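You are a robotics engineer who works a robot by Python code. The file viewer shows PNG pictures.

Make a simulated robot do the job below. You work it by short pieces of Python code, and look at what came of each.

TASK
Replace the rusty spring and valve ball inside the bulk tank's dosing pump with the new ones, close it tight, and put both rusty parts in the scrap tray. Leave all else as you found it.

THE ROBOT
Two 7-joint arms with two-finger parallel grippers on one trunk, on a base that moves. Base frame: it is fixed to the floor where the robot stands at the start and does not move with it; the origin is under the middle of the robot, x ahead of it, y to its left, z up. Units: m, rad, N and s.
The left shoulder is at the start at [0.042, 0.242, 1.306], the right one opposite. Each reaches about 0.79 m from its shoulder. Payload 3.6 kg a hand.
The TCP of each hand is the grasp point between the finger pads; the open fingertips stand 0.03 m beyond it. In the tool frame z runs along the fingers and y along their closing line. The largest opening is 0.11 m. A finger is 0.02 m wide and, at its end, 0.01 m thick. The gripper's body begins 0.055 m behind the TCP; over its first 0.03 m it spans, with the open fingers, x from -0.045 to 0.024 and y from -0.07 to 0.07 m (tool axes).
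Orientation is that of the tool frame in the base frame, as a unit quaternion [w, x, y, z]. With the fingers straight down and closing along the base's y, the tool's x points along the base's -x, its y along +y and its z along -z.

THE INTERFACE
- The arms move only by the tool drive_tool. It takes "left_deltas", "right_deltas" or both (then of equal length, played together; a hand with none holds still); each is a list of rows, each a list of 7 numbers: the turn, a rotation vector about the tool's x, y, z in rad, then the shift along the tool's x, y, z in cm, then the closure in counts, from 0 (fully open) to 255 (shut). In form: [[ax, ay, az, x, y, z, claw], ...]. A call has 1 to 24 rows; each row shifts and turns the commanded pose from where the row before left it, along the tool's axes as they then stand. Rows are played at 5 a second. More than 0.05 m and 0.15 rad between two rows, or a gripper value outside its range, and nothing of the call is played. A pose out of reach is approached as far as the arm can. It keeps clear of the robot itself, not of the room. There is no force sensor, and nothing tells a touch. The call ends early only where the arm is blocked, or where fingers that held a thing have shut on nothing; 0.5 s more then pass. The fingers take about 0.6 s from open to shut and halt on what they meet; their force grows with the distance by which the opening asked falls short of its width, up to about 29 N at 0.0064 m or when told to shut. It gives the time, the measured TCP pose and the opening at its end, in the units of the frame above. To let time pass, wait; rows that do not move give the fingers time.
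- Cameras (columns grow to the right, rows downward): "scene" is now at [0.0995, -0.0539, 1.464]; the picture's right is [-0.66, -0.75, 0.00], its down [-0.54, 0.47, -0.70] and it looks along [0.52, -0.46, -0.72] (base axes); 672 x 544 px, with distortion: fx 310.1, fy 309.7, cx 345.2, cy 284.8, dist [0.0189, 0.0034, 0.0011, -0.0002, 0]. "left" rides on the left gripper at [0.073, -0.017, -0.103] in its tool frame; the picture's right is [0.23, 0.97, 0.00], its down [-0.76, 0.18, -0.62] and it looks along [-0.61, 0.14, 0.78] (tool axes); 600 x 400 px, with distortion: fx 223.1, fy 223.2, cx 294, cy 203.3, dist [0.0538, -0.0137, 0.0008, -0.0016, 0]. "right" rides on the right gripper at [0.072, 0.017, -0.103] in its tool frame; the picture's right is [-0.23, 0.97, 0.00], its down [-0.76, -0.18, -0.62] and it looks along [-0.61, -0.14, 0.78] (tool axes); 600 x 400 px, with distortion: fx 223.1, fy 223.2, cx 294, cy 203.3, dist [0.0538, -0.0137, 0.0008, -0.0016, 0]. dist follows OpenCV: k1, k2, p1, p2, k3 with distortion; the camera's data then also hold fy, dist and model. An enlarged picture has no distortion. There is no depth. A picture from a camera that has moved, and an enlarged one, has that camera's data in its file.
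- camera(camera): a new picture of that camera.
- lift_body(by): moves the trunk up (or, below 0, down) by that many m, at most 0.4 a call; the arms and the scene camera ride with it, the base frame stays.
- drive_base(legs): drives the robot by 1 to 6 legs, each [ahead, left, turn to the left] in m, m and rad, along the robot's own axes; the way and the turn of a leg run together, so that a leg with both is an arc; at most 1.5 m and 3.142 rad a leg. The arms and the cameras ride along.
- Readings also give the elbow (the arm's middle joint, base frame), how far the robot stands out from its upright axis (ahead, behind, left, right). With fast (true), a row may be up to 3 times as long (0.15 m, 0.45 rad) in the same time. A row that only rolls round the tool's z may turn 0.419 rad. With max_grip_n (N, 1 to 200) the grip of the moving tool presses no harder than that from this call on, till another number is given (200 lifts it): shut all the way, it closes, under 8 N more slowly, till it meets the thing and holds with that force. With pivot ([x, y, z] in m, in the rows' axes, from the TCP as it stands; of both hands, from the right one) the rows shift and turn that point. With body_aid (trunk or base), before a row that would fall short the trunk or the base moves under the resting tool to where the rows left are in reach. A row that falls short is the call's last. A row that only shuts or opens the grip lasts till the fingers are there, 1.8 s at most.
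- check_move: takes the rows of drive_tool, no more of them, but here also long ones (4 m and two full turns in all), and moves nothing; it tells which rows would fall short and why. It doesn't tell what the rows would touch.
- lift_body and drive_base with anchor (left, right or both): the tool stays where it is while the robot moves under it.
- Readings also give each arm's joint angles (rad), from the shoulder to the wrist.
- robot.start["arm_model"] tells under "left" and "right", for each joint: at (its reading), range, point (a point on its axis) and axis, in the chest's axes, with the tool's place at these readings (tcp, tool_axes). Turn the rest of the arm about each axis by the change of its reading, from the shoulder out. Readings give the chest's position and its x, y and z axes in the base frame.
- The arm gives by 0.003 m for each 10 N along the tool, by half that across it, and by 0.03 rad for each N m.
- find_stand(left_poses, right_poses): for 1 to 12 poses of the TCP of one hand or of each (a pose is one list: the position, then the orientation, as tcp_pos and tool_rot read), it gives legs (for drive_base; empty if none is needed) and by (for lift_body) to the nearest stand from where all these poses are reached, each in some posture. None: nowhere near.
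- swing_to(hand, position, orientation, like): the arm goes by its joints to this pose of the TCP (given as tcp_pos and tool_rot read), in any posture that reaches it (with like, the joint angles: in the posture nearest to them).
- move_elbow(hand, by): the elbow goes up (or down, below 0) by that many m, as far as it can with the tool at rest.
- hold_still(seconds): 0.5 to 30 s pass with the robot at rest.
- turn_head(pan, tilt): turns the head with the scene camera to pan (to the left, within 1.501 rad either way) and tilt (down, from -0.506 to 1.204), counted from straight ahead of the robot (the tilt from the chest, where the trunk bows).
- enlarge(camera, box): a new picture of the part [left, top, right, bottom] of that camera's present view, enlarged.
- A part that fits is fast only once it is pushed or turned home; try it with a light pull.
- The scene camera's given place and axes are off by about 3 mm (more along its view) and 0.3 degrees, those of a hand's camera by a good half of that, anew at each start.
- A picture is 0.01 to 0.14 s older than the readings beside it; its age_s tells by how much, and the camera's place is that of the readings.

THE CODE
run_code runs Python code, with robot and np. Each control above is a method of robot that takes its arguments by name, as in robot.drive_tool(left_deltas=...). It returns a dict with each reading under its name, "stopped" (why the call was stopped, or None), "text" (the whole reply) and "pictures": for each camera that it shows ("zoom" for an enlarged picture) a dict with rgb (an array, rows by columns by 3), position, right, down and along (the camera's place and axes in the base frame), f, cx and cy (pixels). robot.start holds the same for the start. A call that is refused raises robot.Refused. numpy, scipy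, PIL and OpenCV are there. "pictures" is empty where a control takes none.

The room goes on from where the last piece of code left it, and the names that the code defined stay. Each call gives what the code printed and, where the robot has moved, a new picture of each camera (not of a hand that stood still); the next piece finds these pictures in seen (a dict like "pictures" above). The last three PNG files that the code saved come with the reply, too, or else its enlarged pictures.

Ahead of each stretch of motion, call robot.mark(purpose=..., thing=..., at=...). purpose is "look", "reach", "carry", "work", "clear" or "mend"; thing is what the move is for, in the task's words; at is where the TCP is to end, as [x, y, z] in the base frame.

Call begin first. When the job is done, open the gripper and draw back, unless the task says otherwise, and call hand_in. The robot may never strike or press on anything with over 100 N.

Request:
begin()

```text
The code runs in /workdir/runs/start0.
time: 0.0
left_tcp_pos: [0.4584, -0.0244, 1.3543]
left_tool_rot: [0.0, -0.002, 1.0, 0.0]
left_gripper_width: 0.1103
left_joint angles: [2.14, 0.0, -1.55, 1.058, 2.861, -2.309, 1.969]
left_elbow: [0.3168, 0.2117, 1.4574]
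right_tcp_pos: [0.0499, -0.5978, 1.1948]
right_tool_rot: [0.0, 0.001, 1.0, 0.0]
right_gripper_width: 0.1099
right_joint angles: [1.702, 0.588, 1.304, 2.039, 0.656, 2.173, -0.265]
right_elbow: [0.2844, -0.4365, 1.3278]
trunk travel left (down, up): [-0.42, 0.343]
robot x, y, heading: [-0.0008, 0.0018, -0.003]
stands out: [0.515, 0.27, 0.295, 0.668]
chest position: [0.0226, -0.0009, 1.307]
chest axes: [[0.9981, 0.0, -0.0618], [0.0, 1.0, 0.0002], [0.0618, -0.0002, 0.9981]]
head pan, tilt: [-0.726, 0.798]
at 0 s; pictures: scene, right, left
```

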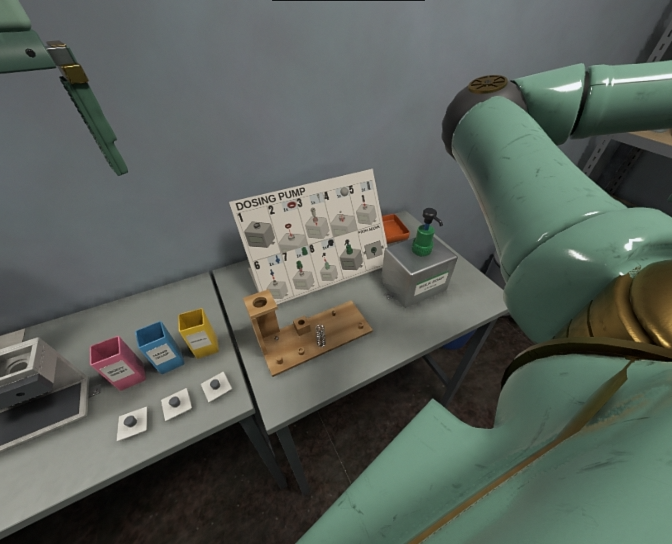

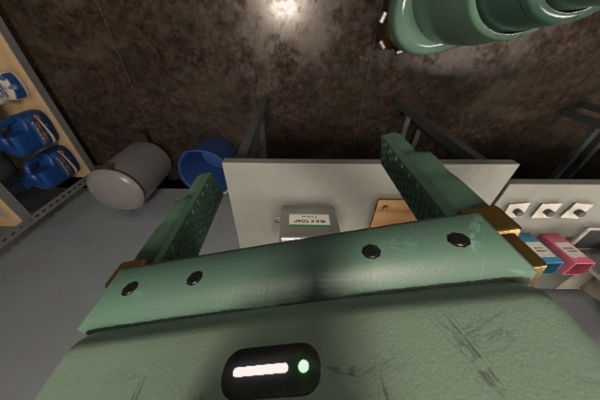

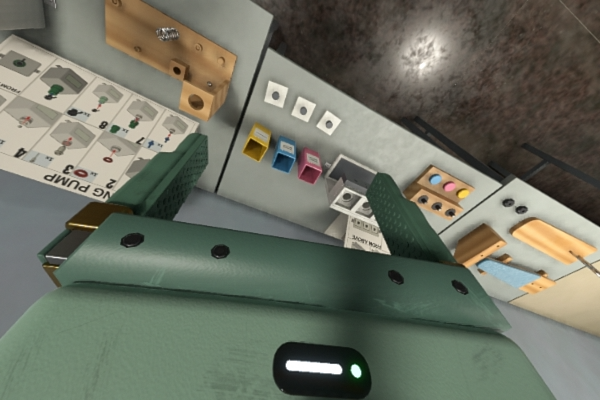

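```python
from PIL import Image
import cv2
def save(p,name,scale=1):
    im=Image.fromarray(np.asarray(p['rgb']).astype(np.uint8))
    if scale!=1: im=im.resize((int(im.width*scale),int(im.height*scale)),Image.LANCZOS)
    im.save(name)
def zoom(cam,box,name=None):
    r=robot.enlarge(camera=cam,box=box)
    p=r['pictures']['zoom']
    if name: save(p,name)
    return p
z1=zoom('scene',[225,160,395,310],'z1.png')
z2=zoom('scene',[235,275,385,385],'z2.png')
z3=zoom('scene',[370,195,480,315],'z3.png')
for k,v in z1.items():
    print(k, v if k!='rgb' else v.shape)
print(robot.start.keys())
print(robot.start['arm_model'])
```

```text
position [ 0.0995 -0.0539  1.464 ]
right [-6.639e-01 -7.479e-01  1.000e-04]
down [-0.5351  0.475  -0.6986]
along [ 0.5224 -0.4638 -0.7155]
f 1125.3
cx 462.9
cy 452.5
age_s 0.034
rgb (544, 672, 3)
dict_keys(['stopped', 'text', 'time', 'left_tcp_pos', 'left_tool_rot', 'left_gripper_width', 'left_joint angles', 'left_elbow', 'right_tcp_pos', 'right_tool_rot', 'right_gripper_width', 'right_joint angles', 'right_elbow', 'trunk travel left (down, up)', 'robot x, y, heading', 'stands out', 'chest position', 'chest axes', 'head pan, tilt', 'pictures', 'arm_model'])
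{'left': {'at': [2.13977, -0.0007, -1.5495, 1.05749, 2.8599, -2.30872, 1.96943], 'range': [[-1.15192, 2.96706], [-0.40143, 2.56563], [-2.56563, 2.56563], [0.03491, 2.51327], [-2.86234, 2.86234], [-2.86234, 2.86234], [-3.00197, 3.00197]], 'point': [[0.0195, 0.174, 0.0002], [0.0195, 0.242, 0.0002], [0.0983, 0.242, 0.0506], [0.2819, 0.2127, 0.1689], [0.3406, 0.1467, 0.2082], [0.4196, -0.0239, 0.263], [0.423, -0.0239, 0.2082]], 'axis': [[0.0, -1.0, 0.0002], [-0.5391, 0.0002, 0.8423], [-0.8423, 0.0005, -0.5391], [0.5389, -0.0216, -0.8421], [-0.4031, 0.8712, -0.2803], [-0.8279, 0.3356, 0.4493], [-0.0622, 0.0005, 0.9981]], 'slides': [False, False, False, False, False, False, False], 'tcp': [0.4314, -0.024, 0.0734], 'tool_axes': [[-0.9981, -0.001, -0.0622], [-0.0009, 1.0, -0.0005], [0.0622, -0.0005, -0.9981]]}, 'right': {'at': [1.70239, 0.58835, 1.30341, 2.03785, 0.65572, 2.17241, -0.26494], 'range': [[-1.15192, 2.96706], [-0.40143, 2.56563], [-2.56563, 2.56563], [0.03491, 2.51327], [-2.86234, 2.86234], [-2.86234, 2.86234], [-3.00197, 3.00197]], 'point': [[0.0195, -0.1734, 0.0003], [0.0195, -0.2414, 0.0003], [0.0967, -0.2933, 0.0106], [0.2603, -0.438, 0.0401], [0.1935, -0.5059, 0.0567], [0.022, -0.5972, 0.0805], [0.0253, -0.5974, 0.0256]], 'axis': [[0.0, -1.0, 0.0002], [0.1316, -0.0002, -0.9913], [0.8246, -0.555, 0.1096], [-0.0184, -0.22, -0.9753], [-0.8762, -0.4663, 0.1218], [-0.1966, -0.8367, -0.5112], [0.0614, -0.0024, -0.9981]], 'slides': [False, False, False, False, False, False, False], 'tcp': [0.0336, -0.5977, -0.1091], 'tool_axes': [[-0.9981, 0.0009, -0.0614], [0.0011, 1.0, -0.0023], [0.0614, -0.0024, -0.9981]]}}
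at 0 s; pictures: z1.png, z2.png, z3.png
```

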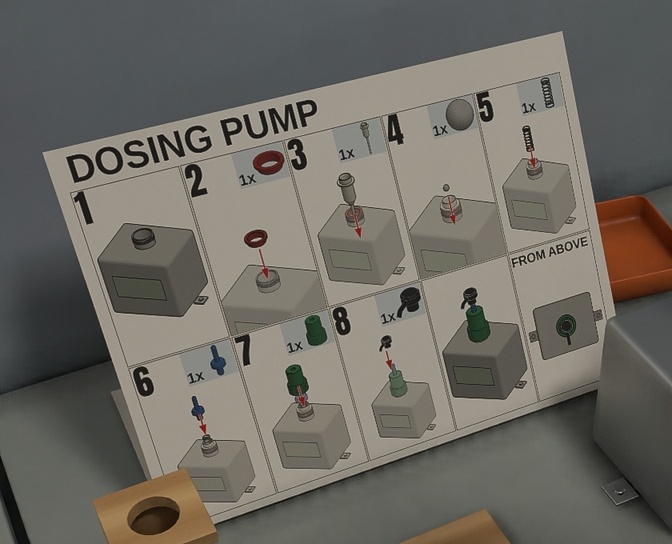

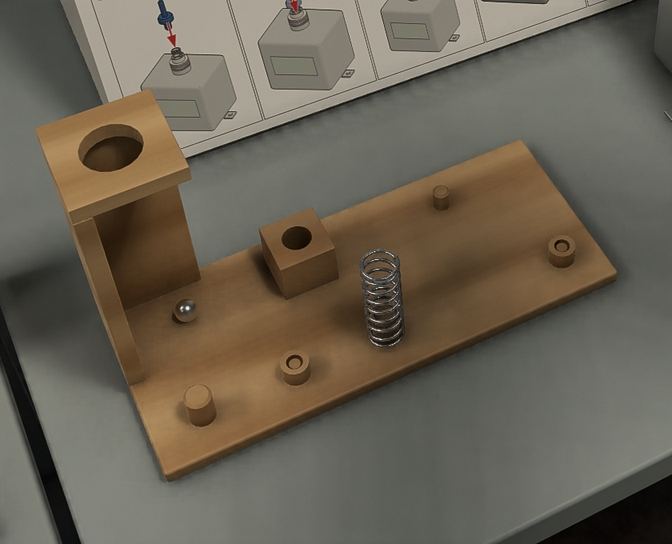

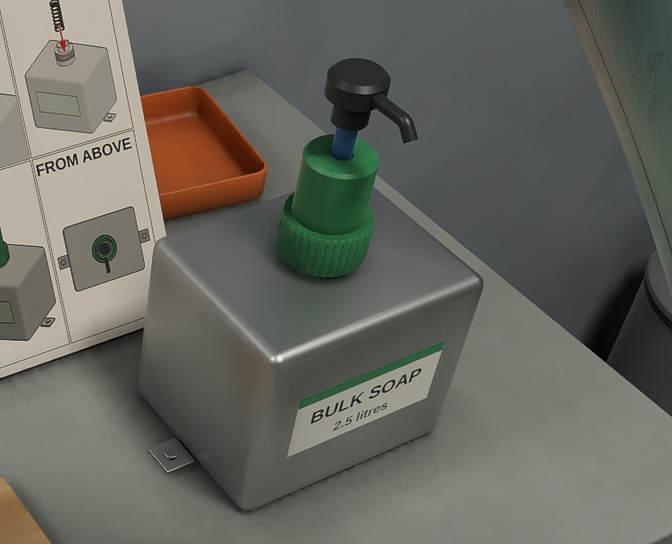

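```python
a=zoom('scene',[262,185,332,255],'z1.png')
b=zoom('scene',[315,175,385,245],'z2.png')
c=zoom('scene',[250,235,345,305],'z3.png')
```

```text
at 0 s; pictures: z1.png, z2.png, z3.png
```

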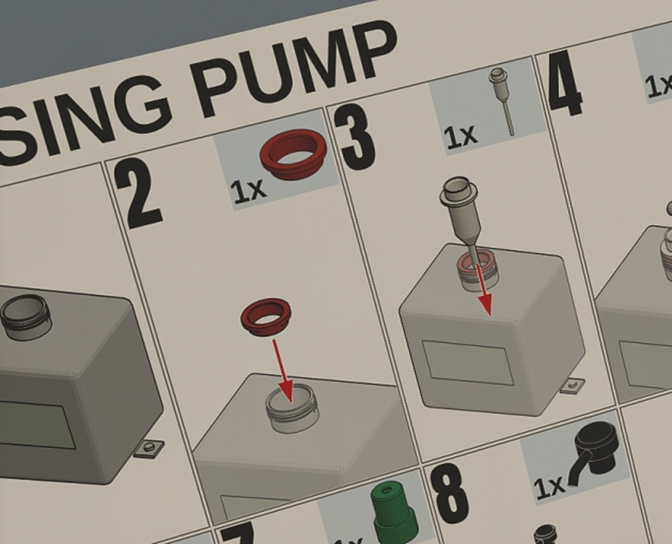

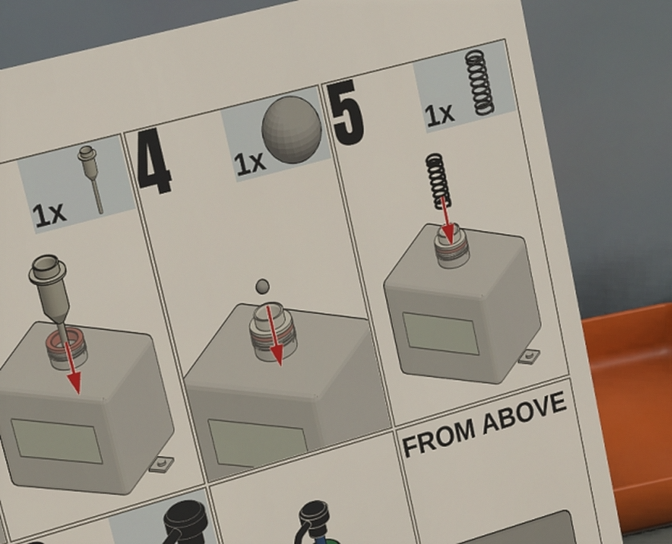

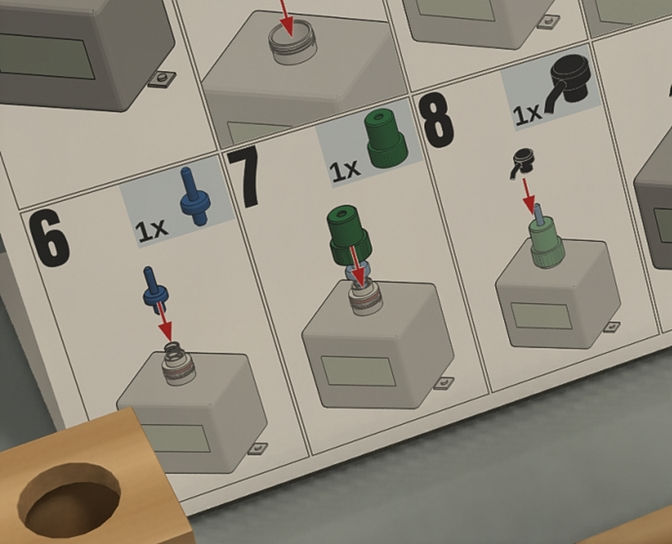

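```python
a=zoom('scene',[330,215,395,280],'z1.png')
b=zoom('scene',[240,285,330,380],'z2.png')
c=zoom('scene',[395,200,460,265],'z3.png')
```

```text
at 0 s; pictures: z1.png, z2.png, z3.png
```

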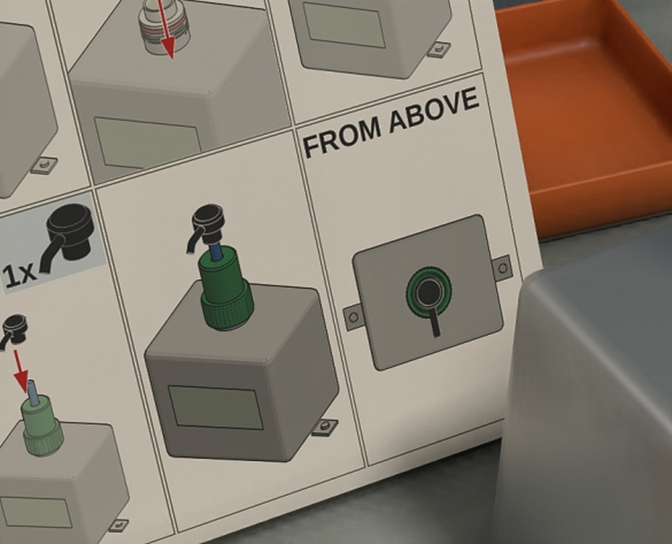

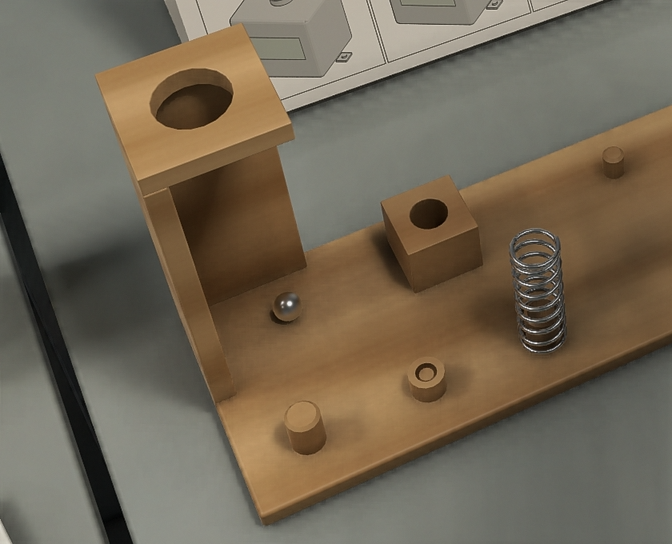

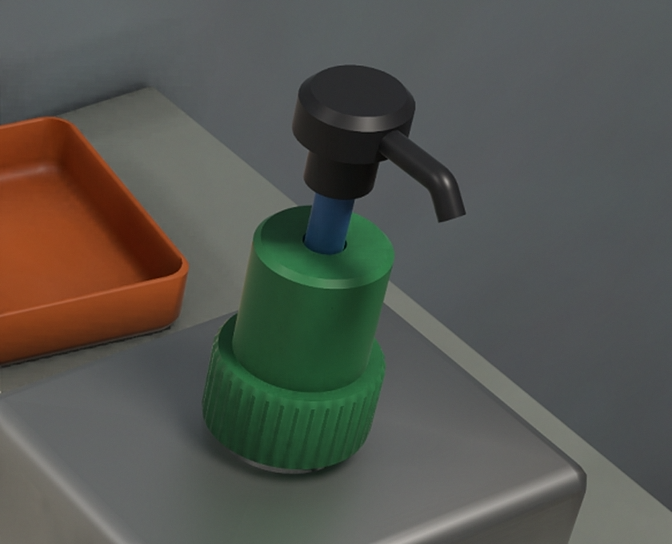

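```python
l1=zoom('left',[95,0,255,130],'z1.png')
r1=zoom('right',[220,150,430,260],'z2.png')
l2=zoom('left',[0,20,210,200],'z3.png')
for p in (l1,r1):
  print({k:v for k,v in p.items() if k!='rgb'})
print({k:v for k,v in robot.start['pictures']['scene'].items() if k!='rgb'})
```

```text
{'position': array([ 0.3847, -0.043 ,  1.4557]), 'right': array([-0.2278,  0.9737, -0.    ]), 'down': array([0.7608, 0.178 , 0.6241]), 'along': array([ 0.6077,  0.1422, -0.7813]), 'f': 700.7, 'cx': 659.4, 'cy': 617.8, 'age_s': 0.042}
{'position': array([-0.0229, -0.5821,  1.2983]), 'right': array([ 0.2269,  0.9739, -0.0014]), 'down': array([ 0.762 , -0.1767,  0.6229]), 'along': array([ 0.6063, -0.1425, -0.7823]), 'f': 645.3, 'cx': 212.3, 'cy': 193.1, 'age_s': 0.039}
{'position': array([ 0.0995, -0.0539,  1.464 ]), 'right': array([-6.639e-01, -7.479e-01,  1.000e-04]), 'down': array([-0.5351,  0.475 , -0.6986]), 'along': array([ 0.5224, -0.4638, -0.7155]), 'f': 310.1, 'cx': 345.2, 'cy': 284.8, 'fy': 309.7, 'dist': array([ 0.0189,  0.0034,  0.0011, -0.0002,  0.    ]), 'model': 'radial', 'age_s': 0.034}
at 0 s; pictures: z1.png, z2.png, z3.png
```

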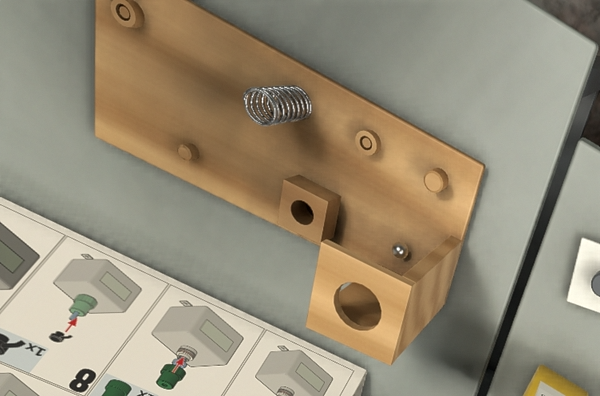

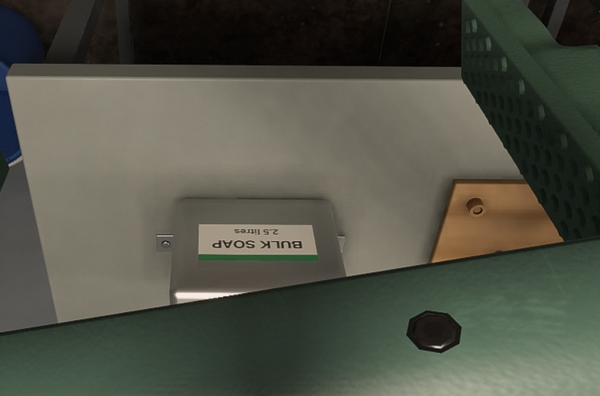

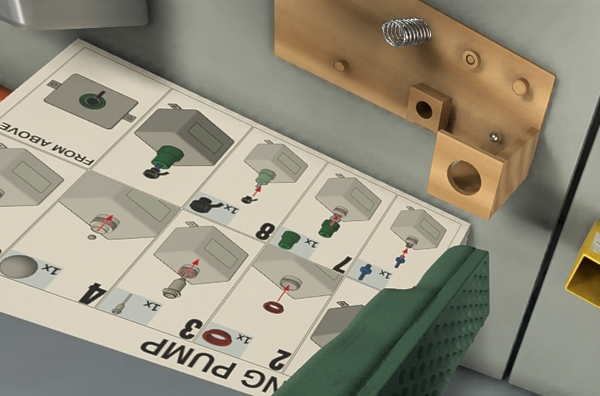

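```python
from scipy.spatial.transform import Rotation as Rot
np.set_printoptions(precision=4,suppress=True,linewidth=150)
def ray(p,u,v):
    fx=p['f']; fy=p.get('fy',fx)
    if p.get('dist') is not None:
        K=np.array([[fx,0,p['cx']],[0,fy,p['cy']],[0,0,1]])
        x,y=cv2.undistortPoints(np.array([[[u,v]]],float),K,np.array(p['dist'],float))[0,0]
    else:
        x=(u-p['cx'])/fx; y=(v-p['cy'])/fy
    d=np.array(p['along'])+x*np.array(p['right'])+y*np.array(p['down'])
    return np.array(p['position'],float), d/np.linalg.norm(d)
def proj(p,X):
    X=np.atleast_2d(np.array(X,float))-np.array(p['position'])
    c=np.stack([X@np.array(p['right']),X@np.array(p['down']),X@np.array(p['along'])],1)
    fx=p['f']; fy=p.get('fy',fx)
    K=np.array([[fx,0,p['cx']],[0,fy,p['cy']],[0,0,1]])
    dist=np.array(p['dist'],float) if p.get('dist') is not None else np.zeros(5)
    uv,_=cv2.projectPoints(c,np.zeros(3),np.zeros(3),K,dist)
    return uv.reshape(-1,2)
def tri(*obs):
    A=np.zeros((3,3));b=np.zeros(3);rs=[]
    for p,u,v in obs:
        o,d=ray(p,u,v);M=np.eye(3)-np.outer(d,d);A+=M;b+=M@o;rs.append((o,M))
    X=np.linalg.solve(A,b)
    return X,[round(float(np.linalg.norm(M@(X-o))),4) for o,M in rs]
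def onz(p,u,v,z):
    o,d=ray(p,u,v); return o+d*(z-o[2])/d[2]
S=b # scene zoom of the board left part
pts={'ball':((287,305),(400,251)),'ring1':((426,373),(368,143)),'peg1top':((302,413),(435,181)),'blockhole':((429,214),(302,212)),
'standhole':((191,98),(357,305)),'springtop':((535,245),(259,105)),'peg2top':((613,154),(186,152)),'corner':((262,516),(485,167)),'standcorner':((137,181),(414,283)),'standcorner2':((291,124),(325,240)),'standc3':((96,73),(392,364)),'standc4':((243,26),(305,324))}
for k,(s,l) in pts.items():
    print(k,tri((S,*s),(l1,*l)))
print('ring2',tri((z2,562,245),(l1,124,12),(r1,477,210)))
print('cornerR',tri((z2,617,270),(r1,455,183)))
zb=zoom('scene',[262,322,296,354],'z1.png')
zl=zoom('left',[180,50,240,95],'z2.png')
zc=zoom('scene',[285,310,335,365],'z3.png')
```

```text
ball (array([ 0.5587, -0.2268,  0.7992]), [0.0007, 0.0007])
ring1 (array([ 0.4859, -0.2506,  0.8035]), [0.0, 0.0])
peg1top (array([ 0.4977, -0.1969,  0.815 ]), [0.0003, 0.0003])
blockhole (array([ 0.5414, -0.2955,  0.8232]), [0.0007, 0.0007])
standhole (array([ 0.559 , -0.2123,  0.951 ]), [0.0009, 0.0009])
springtop (array([ 0.4714, -0.3034,  0.863 ]), [0.0002, 0.0002])
peg2top (array([ 0.5237, -0.3875,  0.8062]), [0.0002, 0.0002])
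corner (array([ 0.4832, -0.1638,  0.7898]), [0.0001, 0.0001])
standcorner (array([ 0.536 , -0.1754,  0.9516]), [0.0001, 0.0001])
standcorner2 (array([ 0.5235, -0.233 ,  0.9493]), [0.0004, 0.0004])
standc3 (array([ 0.5949, -0.1905,  0.9504]), [0.0001, 0.0001])
standc4 (array([ 0.5809, -0.2485,  0.9485]), [0.001, 0.001])
ring2 (array([ 0.4467, -0.4179,  0.7998]), [0.0016, 0.0005, 0.0013])
cornerR (array([ 0.4183, -0.4362,  0.7865]), [0.0019, 0.0019])
at 0 s; pictures: z1.png, z2.png, z3.png
```

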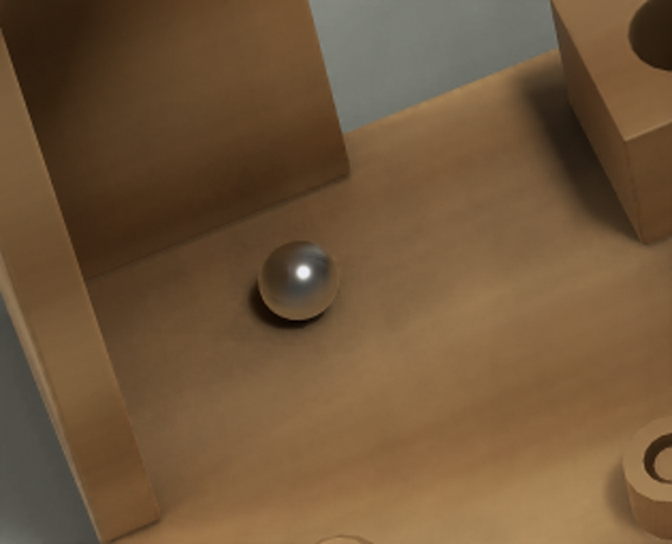

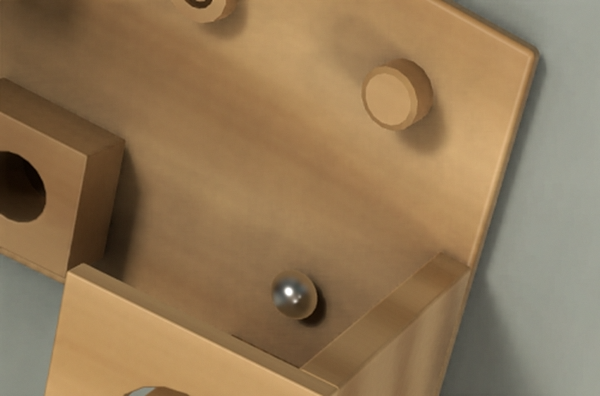

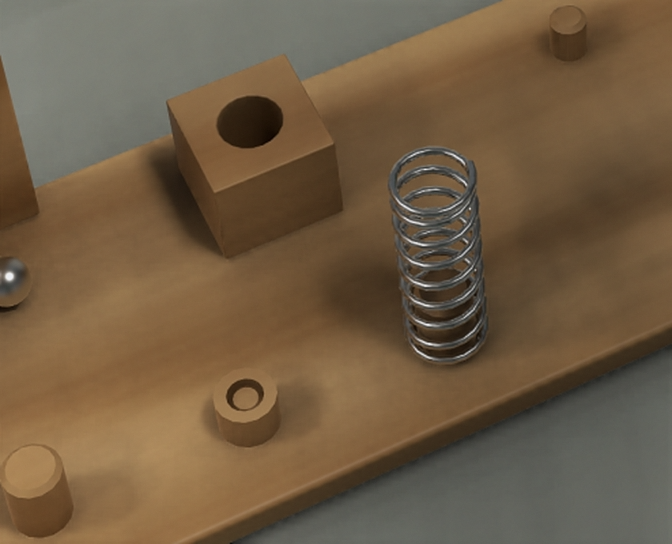

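```python
sc0=robot.start['pictures']['scene']; rc0=robot.start['pictures']['right']; lc0=robot.start['pictures']['left']
rz=zoom('right',[265,195,350,250],'z1.png')
tz=zoom('scene',[375,225,475,315],'z2.png')
wz=zoom('scene',[340,160,530,350],'z3.png')
```

```text
at 0 s; pictures: z1.png, z2.png, z3.png
```

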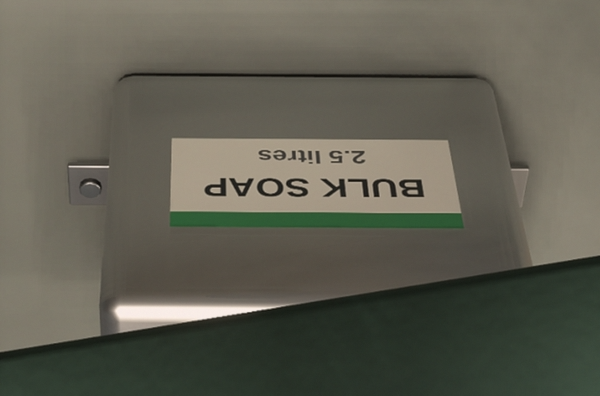

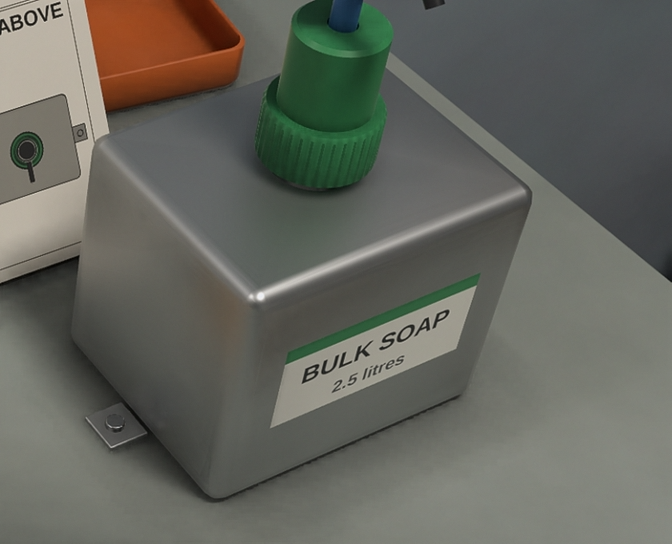

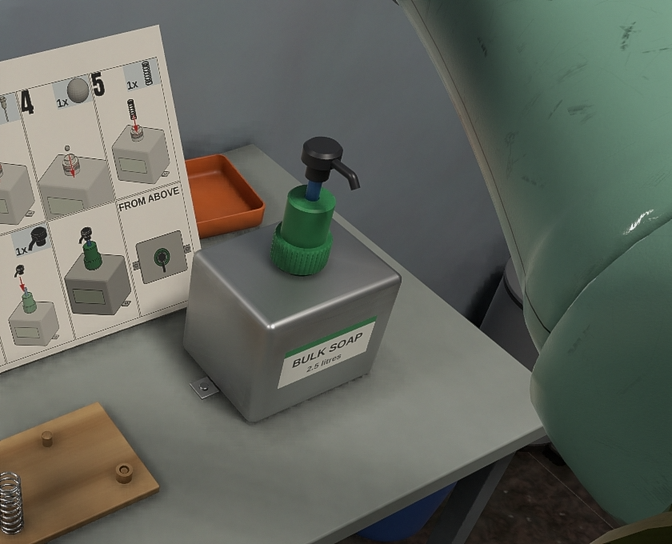

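```python
lab={'TL':((288,352),(464,228)),'TR':((480,273),(170,226)),'BR':((457,349),(172,138)),'BL':((270,428),(448,140))}
L={}
for k,(s,r) in lab.items():
    L[k],e=tri((tz,*s),(rz,*r)); print(k,L[k],e)
print('tab',tri((tz,112,447),(rz,529,168)))
print('table corner FR',tri((wz,548,424),(r1,7,77)))
print('table corner FL',tri((sc0,265,430),(rc0,520,164),(lc0,272,15)))
ZT=0.78
for n,(u,v) in {'tableBR':(250,144),'tableFR':(548,424),'tray FR bottom':(261,224),'sheet bottom':(186,303),'sheet bottom2':(0,370)}.items(): print(n,onz(wz,u,v,ZT))
for n,(u,v) in {'tray FR':(266,204),'tray BR':(222,153),'tray back':(185,160),'tray front':(196,224)}.items(): print(n,onz(wz,u,v,ZT+0.025))
print('sheet TL',tri((z1,43,152),(lc0,120,210)))
print('sheet BR',onz(l2,80,38,ZT))
print('P of pump',tri((z1,188,128),(l2,222,366)))
print('ball 4',tri((z1,460,114),(l2,18,267)))
print('gasket icon',tri((z1,268,162),(l2,215,338)))
print('from above',tri((z1,566,326),(l2,92,101)))
for z in (0.89,0.90,0.91):
    cs=[onz(tz,u,v,z) for u,v in [(257,297),(533,188),(95,140)]]
    print(z,cs,(cs[1]+cs[2])/2)
print([onz(tz,u,v,ZT) for u,v in [(213,502),(466,393),(70,342),(115,421)]], onz(rz,90,187,ZT+0.003))
```

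```text
TL [ 0.4067 -0.583   0.8736] [0.0009, 0.0009]
TR [ 0.3813 -0.6905  0.8728] [0.0007, 0.0007]
BR [ 0.3804 -0.6903  0.8238] [0.0007, 0.0007]
BL [ 0.4068 -0.5831  0.8236] [0.0009, 0.0009]
tab (array([ 0.4699, -0.5505,  0.7812]), [0.0012, 0.0012])
table corner FR (array([ 0.2306, -0.852 ,  0.7206]), [0.0031, 0.0031])
table corner FL (array([ 0.3883, -0.09  ,  0.7786]), [0.0043, 0.0027, 0.0033])
tableBR [ 0.7538 -0.9535  0.78  ]
tableFR [ 0.2176 -0.7857  0.78  ]
tray FR bottom [ 0.6232 -0.8233  0.78  ]
sheet bottom [ 0.5835 -0.645   0.78  ]
sheet bottom2 [ 0.6413 -0.4207  0.78  ]
tray FR [ 0.6266 -0.8312  0.805 ]
tray BR [ 0.7403 -0.8758  0.805 ]
tray back [ 0.7615 -0.8267  0.805 ]
tray front [ 0.6565 -0.7361  0.805 ]
sheet TL (array([ 0.7163, -0.2764,  1.1227]), [0.0196, 0.0196])
sheet BR [ 0.5661 -0.6707  0.78  ]
P of pump (array([ 0.7102, -0.3627,  1.0953]), [0.0071, 0.0071])
ball 4 (array([ 0.7131, -0.5957,  1.0116]), [0.0003, 0.0003])
gasket icon (array([ 0.7524, -0.4396,  1.0146]), [0.0016, 0.0016])
from above (array([ 0.6067, -0.6237,  0.8452]), [0.0005, 0.0005])
0.89 [array([ 0.4301, -0.5857,  0.89  ]), array([ 0.392 , -0.7406,  0.89  ]), array([ 0.5535, -0.6124,  0.89  ])] [ 0.4727 -0.6765  0.89  ]
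0.9 [array([ 0.4244, -0.5765,  0.9   ]), array([ 0.3869, -0.7286,  0.9   ]), array([ 0.5455, -0.6027,  0.9   ])] [ 0.4662 -0.6656  0.9   ]
0.91 [array([ 0.4186, -0.5672,  0.91  ]), array([ 0.3818, -0.7166,  0.91  ]), array([ 0.5376, -0.5929,  0.91  ])] [ 0.4597 -0.6548  0.91  ]
[array([ 0.416 , -0.5626,  0.78  ]), array([ 0.3786, -0.7121,  0.78  ]), array([ 0.5357, -0.5895,  0.78  ]), array([ 0.4826, -0.5662,  0.78  ])] [ 0.434  -0.7418  0.783 ]
at 0 s; pictures: none, as the robot has not moved
```

```python
f1=zoom('right',[330,0,600,180],'z1.png')
f2=zoom('right',[0,80,300,280],'z2.png')
C=np.array([0.458,-0.654,0]); TH=-0.236
Fw=np.array([np.cos(TH),np.sin(TH),0]); Lf=np.array([-np.sin(TH),np.cos(TH),0]); UP=np.array([0,0,1.])
def T(f,l,z): return C+f*Fw+l*Lf+z*UP
def toT(X): X=np.array(X)-C; return np.array([X@Fw,X@Lf,X[2]])
for n,(u,v,z) in {'base1':(382,45,0.03),'base2':(400,52,0.2),'binlid':(115,187,0.45),'binlid.6':(115,187,0.6),'binbase':(148,160,0),'bucket':(205,170,0.25)}.items(): print(n,onz(rc0,u,v,z),toT(onz(rc0,u,v,z)))
print('robot',toT([0,0,0]))
def quat(R):
    q=Rot.from_matrix(R).as_quat(); return [float(q[3]),float(q[0]),float(q[1]),float(q[2])]
def mat(q): return Rot.from_quat([q[1],q[2],q[3],q[0]]).as_matrix()
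RD=np.diag([-1.,1,-1])
def Rz(a): return Rot.from_rotvec([0,0,a]).as_matrix()
def Ry(a): return Rot.from_rotvec([0,a,0]).as_matrix()
def Rx(a): return Rot.from_rotvec([a,0,0]).as_matrix()
def pose(p,R): return [float(x) for x in p]+quat(R)
Rd=Rz(TH)@RD
P={'head':pose(T(0,0,1.05),Rd),'tray':pose(T(0.25,-0.07,0.84),Rd),'spring':pose(T(-0.068,0.344,0.87),Rd),'ball':pose(T(-0.015,0.439,0.815),Rz(TH)@Ry(-0.8)@RD)}
for ks in (['head'],['tray'],['head','tray'],['head','spring','ball'],['head','tray','spring','ball']):
    r=robot.find_stand(right_poses=[P[k] for k in ks]); print(ks,r['text'])
r=robot.find_stand(right_poses=[P['head'],P['tray']],left_poses=[P['head'],P['spring'],P['ball']]); print(r)
```

```text
base1 [ 0.1512 -0.211   0.03  ] [-0.4018  0.359   0.03  ]
base2 [ 0.1684 -0.1905  0.2   ] [-0.39   0.383  0.2  ]
binlid [ 0.3628 -1.4939  0.45  ] [ 0.1038 -0.8389  0.45  ]
binlid.6 [ 0.2946 -1.3327  0.6   ] [-0.0002 -0.6981  0.6   ]
binbase [ 0.4338 -1.6373  0.    ] [ 0.2064 -0.9617  0.    ]
bucket [ 0.4619 -1.1828  0.25  ] [ 0.1274 -0.5132  0.25  ]
robot [-0.5982  0.5288  0.    ]
['head'] legs: [[0.075, -0.075, 0.0]]
by: 0.0
['tray'] legs: [[0.225, -0.375, 0.0]]
by: -0.1
['head', 'tray'] legs: [[0.15, -0.375, 0.0]]
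by: -0.2
['head', 'spring', 'ball'] legs: [[0.075, -0.075, 0.0]]
by: 0.0
['head', 'tray', 'spring', 'ball'] legs: [[0.15, -0.3, 0.0], [0.0, 0.0, 0.262]]
by: -0.2
{'stopped': None, 'text': 'legs: [[0.15, -0.525, 0.0]]\nby: -0.1', 'legs': [[0.15, -0.525, 0.0]], 'by': -0.1, 'pictures': {}}
at 0 s; pictures: scene, z1.png, z2.png
```

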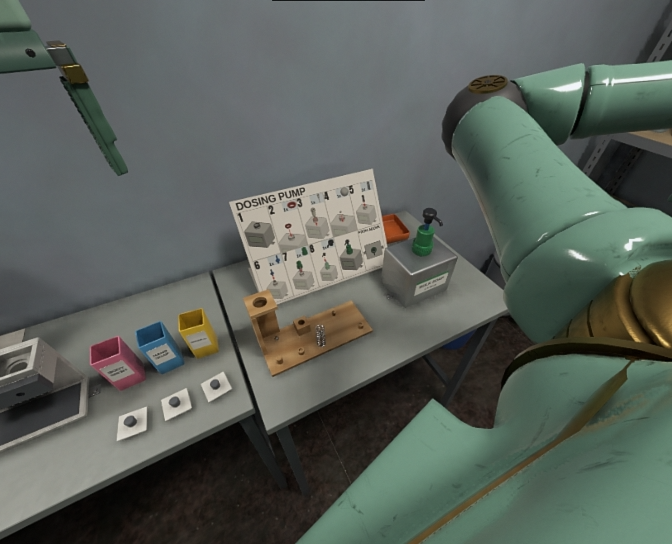

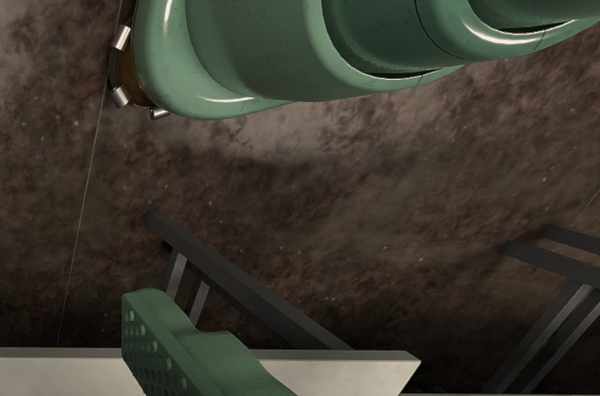

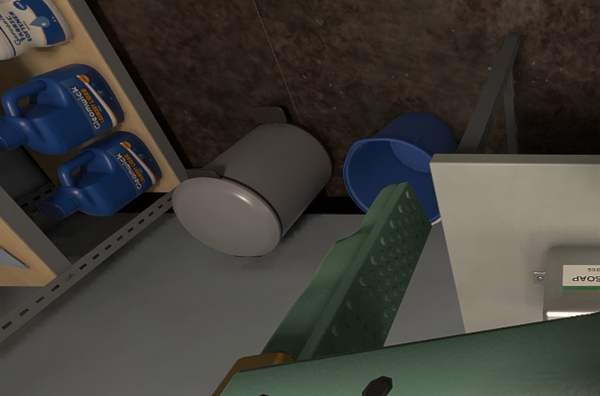

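```python
def ony(p,u,v,y):
    o,d=ray(p,u,v); return o+d*(y-o[1])/d[1]
for uv in [(210,118),(300,102),(380,80),(440,68),(520,38),(590,22)]:
    print(uv,[ony(f1,*uv,y) for y in (-0.15,-0.08)])
print('wall foot',[toT(onz(f2,u,v,0)) for u,v in [(340,195),(310,198)]])
print('table leg foot',toT(onz(f2,510,36,0)),toT(onz(f1,152,215,0)))
print('table edge',toT(onz(f2,431,162,ZT)),toT(onz(f2,599,162,ZT)),toT(onz(f2,463,330,ZT)),toT(onz(f1,420,360,ZT)))
print('shelf',toT(onz(f2,188,180,0.1)),toT(onz(f2,75,0,0.1)))
g1=zoom('scene',[20,30,170,190],'z1.png')
g2=zoom('right',[150,150,260,260],'z2.png')
g3=zoom('right',[360,120,470,230],'z3.png')
```

```text
(210, 118) [array([ 0.176 , -0.15  ,  0.3078]), array([ 0.2082, -0.08  ,  0.1473])]
(300, 102) [array([ 0.1351, -0.15  ,  0.5495]), array([ 0.1607, -0.08  ,  0.4282])]
(380, 80) [array([ 0.1067, -0.15  ,  0.6767]), array([ 0.1277, -0.08  ,  0.576 ])]
(440, 68) [array([ 0.0948, -0.15  ,  0.7461]), array([ 0.1138, -0.08  ,  0.6567])]
(520, 38) [array([ 0.0743, -0.15  ,  0.8115]), array([ 0.0901, -0.08  ,  0.7327])]
(590, 22) [array([ 0.0661, -0.15  ,  0.8581]), array([ 0.0806, -0.08  ,  0.7867])]
wall foot [array([ 0.3447, -0.8349,  0.    ]), array([ 0.3577, -0.9422,  0.    ])]
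table leg foot [-0.1684 -0.2116  0.    ] [-0.1666  0.4997  0.    ]
table edge [-0.2048 -0.2247  0.78  ] [-0.2066 -0.0069  0.78  ] [ 0.1247 -0.2312  0.78  ] [-0.204   0.5264  0.78  ]
shelf [ 0.2299 -1.2263  0.1   ] [-0.2655 -1.2348  0.1   ]
at 0 s; pictures: z1.png, z2.png, z3.png
```

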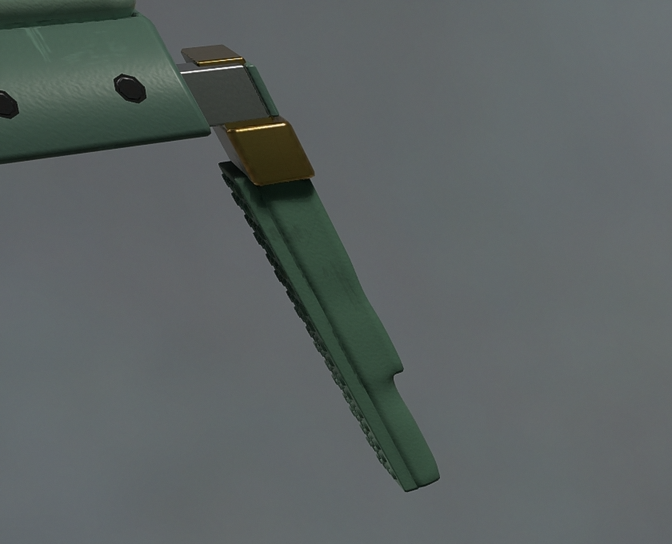

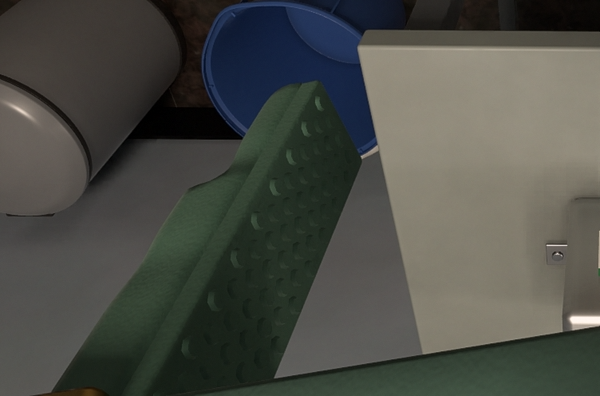

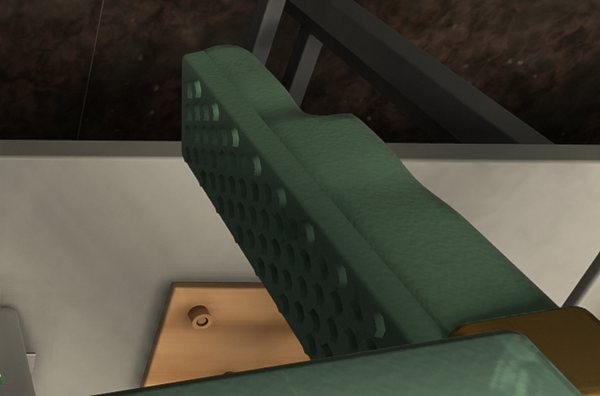

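```python
st=robot.start
def tool(s,h): return np.array(s[h+'_tcp_pos'],float), mat(s[h+'_tool_rot'])
def ray_tool(p,u,v,s,h):
    o,d=ray(p,u,v); t,R=tool(s,h); return R.T@(o-t),R.T@d
for p,uvs,y in ((g2,[(320,81),(361,160),(275,378),(150,395)],-0.055),(g3,[(183,54),(184,158),(308,358),(425,342)],0.055)):
    for uv in uvs:
        o,d=ray_tool(p,*uv,st,'right'); print(uv,o+d*(y-o[1])/d[1])
print('cam in tool',o)
AM=st['arm_model']
def fk(h,q):
    m=AM[h]; R=np.eye(3); t=np.zeros(3); pts=[];axs=[]
    for i in range(7):
        a=np.array(m['axis'][i]); a/=np.linalg.norm(a); p=np.array(m['point'][i])
        pts.append(R@p+t); axs.append(R@a)
        Ri=Rot.from_rotvec(a*(q[i]-m['at'][i])).as_matrix()
        t=R@(p-Ri@p)+t; R=R@Ri
    return R@np.array(m['tcp'])+t, R@np.array(m['tool_axes']).T, np.array(pts), np.array(axs)
def chest(s): return np.array(s['chest position']), np.array(s['chest axes']).T
for h in ('left','right'):
    p,R,pts,_=fk(h,st[h+'_joint angles']); c,Rc=chest(st); print(c+Rc@p, quat(Rc@R), c+Rc@pts[3], c+Rc@pts[5])
    print(np.linalg.norm(pts[3]-pts[1]),np.linalg.norm(pts[5]-pts[3]),np.linalg.norm(p-pts[5]))
def ik(h,p,R,q0,ch,it=80,cen=0.0):
    c,Rc=ch; p=Rc.T@(np.array(p)-c); R=Rc.T@R
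    rg=np.array(AM[h]['range']); q=np.array(q0,float)
    for k in range(it):
        pp,RR,pts,axs=fk(h,q)
        e=np.r_[p-pp,0.3*Rot.from_matrix(R@RR.T).as_rotvec()]
        if np.linalg.norm(e)<2e-4 and (cen==0 or k>30): break
        J=np.r_[np.cross(axs,pp-pts).T,0.3*axs.T]
        Ji=J.T@np.linalg.inv(J@J.T+1e-4*np.eye(6))
        dq=Ji@e
        if cen and k<30:
            g=-((q-rg.mean(1))/(rg[:,1]-rg[:,0])*2)**3
            dq+=(np.eye(7)-Ji@J)@g*cen
        n=np.abs(dq).max()
        if n>0.3: dq*=0.3/n
        q=np.clip(q+dq,rg[:,0]+0.03,rg[:,1]-0.03)
    return q,np.linalg.norm(e),c+pts@Rc.T
r=robot.check_move(right_deltas=[[0,0,0,-30,0,10,0]]); print(r)
```

```text
(320, 81) [ 0.0105 -0.055   0.0255]
(361, 160) [-0.0078 -0.055   0.0252]
(275, 378) [-0.0089 -0.055  -0.0276]
(150, 395) [ 0.0098 -0.055  -0.0446]
(183, 54) [0.0097 0.055  0.0289]
(184, 158) [-0.0097  0.055   0.0276]
(308, 358) [-0.0098  0.055  -0.0257]
(425, 342) [ 0.0118  0.055  -0.0464]
cam in tool [ 0.0728  0.0156 -0.1035]
[ 0.4577 -0.0246  1.3536] [-0.00011202755288657339, -0.000258782525203006, 0.9999999568234569, -8.26711337412446e-05] [0.3144 0.212  1.4583] [ 0.4577 -0.0246  1.5436]
0.31332401890119077 0.289474788159545 0.18996686553299724
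[ 0.0495 -0.5983  1.1957] [0.00020674517708981236, 0.0009273036544011561, 0.9999989524402481, -0.0010920085947661278] [ 0.285  -0.4388  1.3307] [ 0.0495 -0.5979  1.3857]
0.3134010820545204 0.2894195756087504 0.18995517892416042
{'stopped': None, 'text': 'every row is in reach', 'every row is in reach': '', 'pictures': {}}
at 0 s; pictures: scene
```

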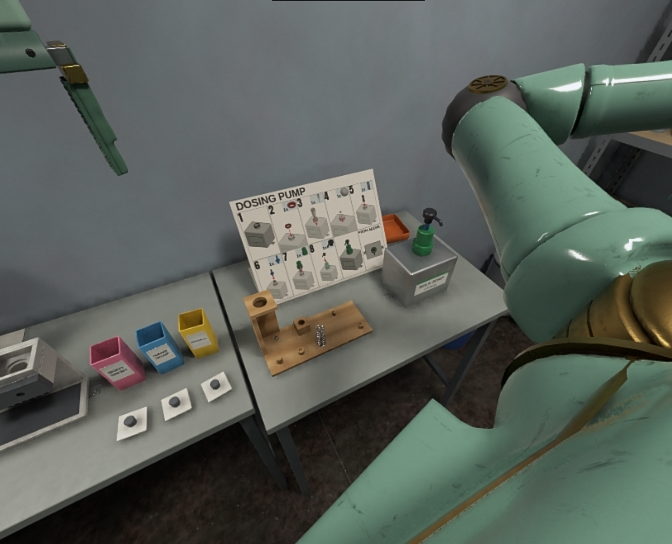

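```python
def RT(yaw=0,tilt=0,roll=0):
    # yaw: heading of the fingers' lean relative to the table's forward; tilt from vertical; roll about tool z
    return Rz(TH+np.radians(yaw))@Ry(-np.radians(tilt))@RD@Rz(np.radians(roll))
print(RT(0,40)[:,2],RT(0,40)[:,0])
def chest_at(f,l,dz):
    c,Rc=chest(st); return T(f,l,0)+Rz(TH)@c+dz*UP, Rz(TH)@Rc
seqs={'left':[('head',T(0,0,1.045),RT()),('headup',T(0,0,1.09),RT()),('peg',T(0,0.275,0.83),RT()),('piston',T(0,0,1.07),RT()),('block',T(0,0.368,0.87),RT()),('ball',T(-0.015,0.437,0.815),RT(10,42)),('balldrop',T(-0.005,0.012,0.98),RT(-50,42)),('spring',T(-0.068,0.344,0.88),RT()),('springin',T(0,0,1.05),RT())],
'right':[('above',T(0,0,1.10),RT()),('collar',T(0,0,0.99),RT()),('park',T(-0.13,-0.14,0.85),RT()),('spring',T(0,0,0.97),RT(10,45)),('tray',T(0.24,-0.07,0.82),RT(5,45)),('body',T(-0.01,-0.01,0.95),RT(45,72)),('pour',T(0.235,-0.09,0.85),RT(0,50,-130))]}
for f,l,dz in [(-0.45,0.10,-0.10),(-0.45,0.10,-0.15),(-0.45,0.13,-0.12)]:
    ch=chest_at(f,l,dz); print(f,l,dz)
    for h in seqs:
        q=np.array(st[h+'_joint angles'])
        for n,p,R in seqs[h]:
            q,e,pts=ik(h,p,R,q,ch,cen=0.1); print('  ',h,n,np.round(q,2),round(e,4),'elbow',np.round(toT(pts[3]),2),'wrist',np.round(toT(pts[5]),2))
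```

```text
[ 0.625  -0.1503 -0.766 ] [-0.7448  0.1791 -0.6428]
-0.45 0.1 -0.1
   left head [ 1.69 -0.14 -1.56  1.17  2.26 -1.95  1.94] 0.0 elbow [-0.1   0.27  1.23] wrist [0.   0.   1.23]
   left headup [ 1.79 -0.14 -1.54  1.14  2.38 -2.01  1.96] 0.0 elbow [-0.11  0.27  1.26] wrist [0.   0.   1.28]
   left peg [ 1.13  0.63 -1.47  1.64  1.66 -1.68  1.53] 0.0 elbow [-0.17  0.5   1.08] wrist [0.   0.28 1.02]
   left piston [ 1.74 -0.14 -1.54  1.16  2.32 -2.    1.96] 0.0 elbow [-0.1   0.27  1.24] wrist [0.   0.   1.26]
   left block [ 1.17  0.88 -1.41  1.73  1.77 -1.7   1.37] 0.0 elbow [-0.21  0.56  1.11] wrist [0.   0.37 1.06]
   left ball [ 0.49  1.1  -1.09  2.    0.45 -1.17  1.73] 0.0 elbow [-0.33  0.61  1.06] wrist [-0.14  0.41  0.96]
   left balldrop [ 1.07  0.23 -1.25  1.86  1.11 -1.49  1.04] 0.0 elbow [-0.14  0.38  1.05] wrist [-0.09  0.11  1.12]
   left spring [ 1.05  0.95 -1.33  2.03  1.74 -1.82  1.62] 0.0 elbow [-0.23  0.58  1.1 ] wrist [-0.07  0.34  1.07]
   left springin [ 1.69 -0.14 -1.53  1.17  2.26 -1.99  1.96] 0.0 elbow [-0.1   0.27  1.22] wrist [0.   0.   1.24]
   right above [ 1.42 -0.37  0.78  2.2  -0.53  2.83  1.1 ] 0.568 elbow [-0.11 -0.05  1.16] wrist [-0.14 -0.26  1.35]
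   right collar [ 0.89 -0.37  0.42  2.06 -0.03  2.83  1.09] 0.4675 elbow [-0.17 -0.04  1.03] wrist [-0.05 -0.18  1.25]
   right park [ 0.14 -0.37  0.3   2.21  1.27  2.83  1.24] 0.0674 elbow [-0.36 -0.04  0.92] wrist [-0.13 -0.16  1.04]
   right spring [ 0.18 -0.26 -0.3   2.23  2.24  1.97  2.45] 0.0 elbow [-0.35 -0.05  0.91] wrist [-0.13 -0.02  1.1 ]
   right tray [ 0.89 -0.37  0.74  0.8   2.51  0.78  2.48] 0.0017 elbow [-0.17 -0.05  1.02] wrist [ 0.11 -0.08  0.95]
   right body [ 0.14 -0.37  0.45  2.24  2.83  2.    1.28] 0.193 elbow [-0.36 -0.04  0.91] wrist [-0.15 -0.2   1.04]
   right pour [ 0.7  -0.14  0.06  1.02  2.73  0.92  0.66] 0.0 elbow [-0.2  -0.1   0.98] wrist [ 0.09 -0.09  0.97]
-0.45 0.1 -0.15
   left head [ 1.81 -0.14 -1.55  1.13  2.4  -2.02  1.96] 0.0 elbow [-0.11  0.27  1.21] wrist [0.   0.   1.23]
   left headup [ 1.9  -0.16 -1.53  1.07  2.52 -2.1   1.97] 0.0 elbow [-0.12  0.26  1.24] wrist [0.   0.   1.28]
   left peg [ 1.27  0.67 -1.51  1.72  1.8  -1.74  1.61] 0.0 elbow [-0.16  0.51  1.06] wrist [0.   0.28 1.02]
   left piston [ 1.86 -0.15 -1.53  1.1   2.46 -2.06  1.97] 0.0 elbow [-0.11  0.26  1.22] wrist [0.   0.   1.26]
   left block [ 1.31  0.91 -1.45  1.8   1.91 -1.79  1.44] 0.0 elbow [-0.2   0.57  1.09] wrist [0.   0.37 1.06]
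   left ball [ 0.64  1.2  -1.16  2.13  0.6  -1.26  1.76] 0.0 elbow [-0.32  0.62  1.05] wrist [-0.14  0.41  0.96]
   left balldrop [ 1.23  0.23 -1.27  1.9   1.25 -1.54  1.13] 0.0 elbow [-0.12  0.39  1.04] wrist [-0.09  0.11  1.12]
   left spring [ 1.28  0.99 -1.44  2.1   1.9  -1.84  1.68] 0.0 elbow [-0.22  0.59  1.09] wrist [-0.07  0.34  1.07]
   left springin [ 1.81 -0.15 -1.53  1.13  2.41 -2.03  1.97] 0.0 elbow [-0.11  0.27  1.21] wrist [0.   0.   1.24]
   right above [ 1.81 -0.37  1.26  2.33 -0.32  2.83  1.05] 0.5207 elbow [-0.11 -0.05  1.22] wrist [-0.21 -0.32  1.27]
   right collar [ 1.21 -0.37  0.67  2.25 -0.41  2.83  1.12] 0.5729 elbow [-0.13 -0.05  1.05] wrist [-0.13 -0.24  1.26]
   right park [ 0.4  -0.37  0.46  2.36  0.75  2.83  0.82] 0.2114 elbow [-0.28 -0.04  0.89] wrist [-0.14 -0.2   1.08]
   right spring [ 0.32 -0.24 -0.33  2.28  2.07  2.28  2.31] 0.0 elbow [-0.3  -0.06  0.87] wrist [-0.13 -0.02  1.1 ]
   right tray [ 0.85 -0.37  0.53  0.99  2.51  1.01  2.5 ] 0.0002 elbow [-0.18 -0.04  0.96] wrist [ 0.11 -0.08  0.95]
   right body [ 0.18 -0.37  0.35  2.31  2.83  2.06  1.4 ] 0.1449 elbow [-0.35 -0.04  0.87] wrist [-0.14 -0.18  1.02]
   right pour [ 0.72 -0.12  0.    1.17  2.7   1.12  0.62] 0.0 elbow [-0.2  -0.11  0.93] wrist [ 0.09 -0.09  0.97]
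-0.45 0.13 -0.12
   left head [ 1.71 -0.25 -1.5   1.01  2.29 -2.03  1.94] 0.0 elbow [-0.11  0.26  1.21] wrist [0.   0.   1.23]
   left headup [ 1.8  -0.27 -1.48  0.96  2.4  -2.1   1.96] 0.0 elbow [-0.12  0.26  1.24] wrist [0.   0.   1.28]
   left peg [ 1.18  0.57 -1.48  1.65  1.71 -1.74  1.62] 0.0 elbow [-0.16  0.51  1.07] wrist [0.   0.28 1.02]
   left piston [ 1.76 -0.26 -1.48  0.98  2.35 -2.08  1.96] 0.0 elbow [-0.12  0.26  1.23] wrist [0.   0.   1.26]
   left block [ 1.23  0.83 -1.43  1.76  1.82 -1.77  1.48] 0.0 elbow [-0.19  0.58  1.1 ] wrist [0.   0.37 1.06]
   left ball [ 0.55  1.06 -1.12  2.08  0.52 -1.33  1.78] 0.0 elbow [-0.31  0.63  1.04] wrist [-0.14  0.41  0.96]
   left balldrop [ 1.14  0.14 -1.27  1.8   1.14 -1.52  1.09] 0.0 elbow [-0.13  0.39  1.05] wrist [-0.09  0.11  1.12]
   left spring [ 1.17  0.89 -1.41  2.06  1.81 -1.85  1.74] 0.0 elbow [-0.21  0.6   1.09] wrist [-0.07  0.34  1.07]
   left springin [ 1.71 -0.25 -1.48  1.    2.29 -2.05  1.95] 0.0 elbow [-0.11  0.26  1.21] wrist [0.   0.   1.24]
   right above [ 1.46 -0.37  0.86  2.26 -0.26  2.83  0.98] 0.485 elbow [-0.11 -0.02  1.15] wrist [-0.17 -0.25  1.32]
   right collar [ 0.98 -0.37  0.52  2.1   0.02  2.83  1.  ] 0.4297 elbow [-0.16 -0.01  1.03] wrist [-0.07 -0.18  1.25]
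   right park [ 0.31 -0.37  0.51  2.26  1.07  2.83  0.95] 0.1217 elbow [-0.31 -0.01  0.91] wrist [-0.13 -0.18  1.06]
   right spring [ 0.23 -0.23 -0.22  2.29  2.22  2.11  2.32] 0.0 elbow [-0.33 -0.03  0.89] wrist [-0.13 -0.02  1.1 ]
   right tray [ 0.9  -0.37  0.77  0.91  2.53  0.89  2.34] 0.0003 elbow [-0.17 -0.02  1.  ] wrist [ 0.11 -0.08  0.95]
   right body [ 0.24 -0.37  0.56  2.25  2.83  2.18  1.18] 0.1559 elbow [-0.33 -0.01  0.9 ] wrist [-0.15 -0.19  1.04]
   right pour [ 0.71 -0.14  0.16  1.1   2.74  1.    0.5 ] 0.0 elbow [-0.2  -0.07  0.96] wrist [ 0.09 -0.09  0.97]
at 0 s; pictures: none, as the robot has not moved
```

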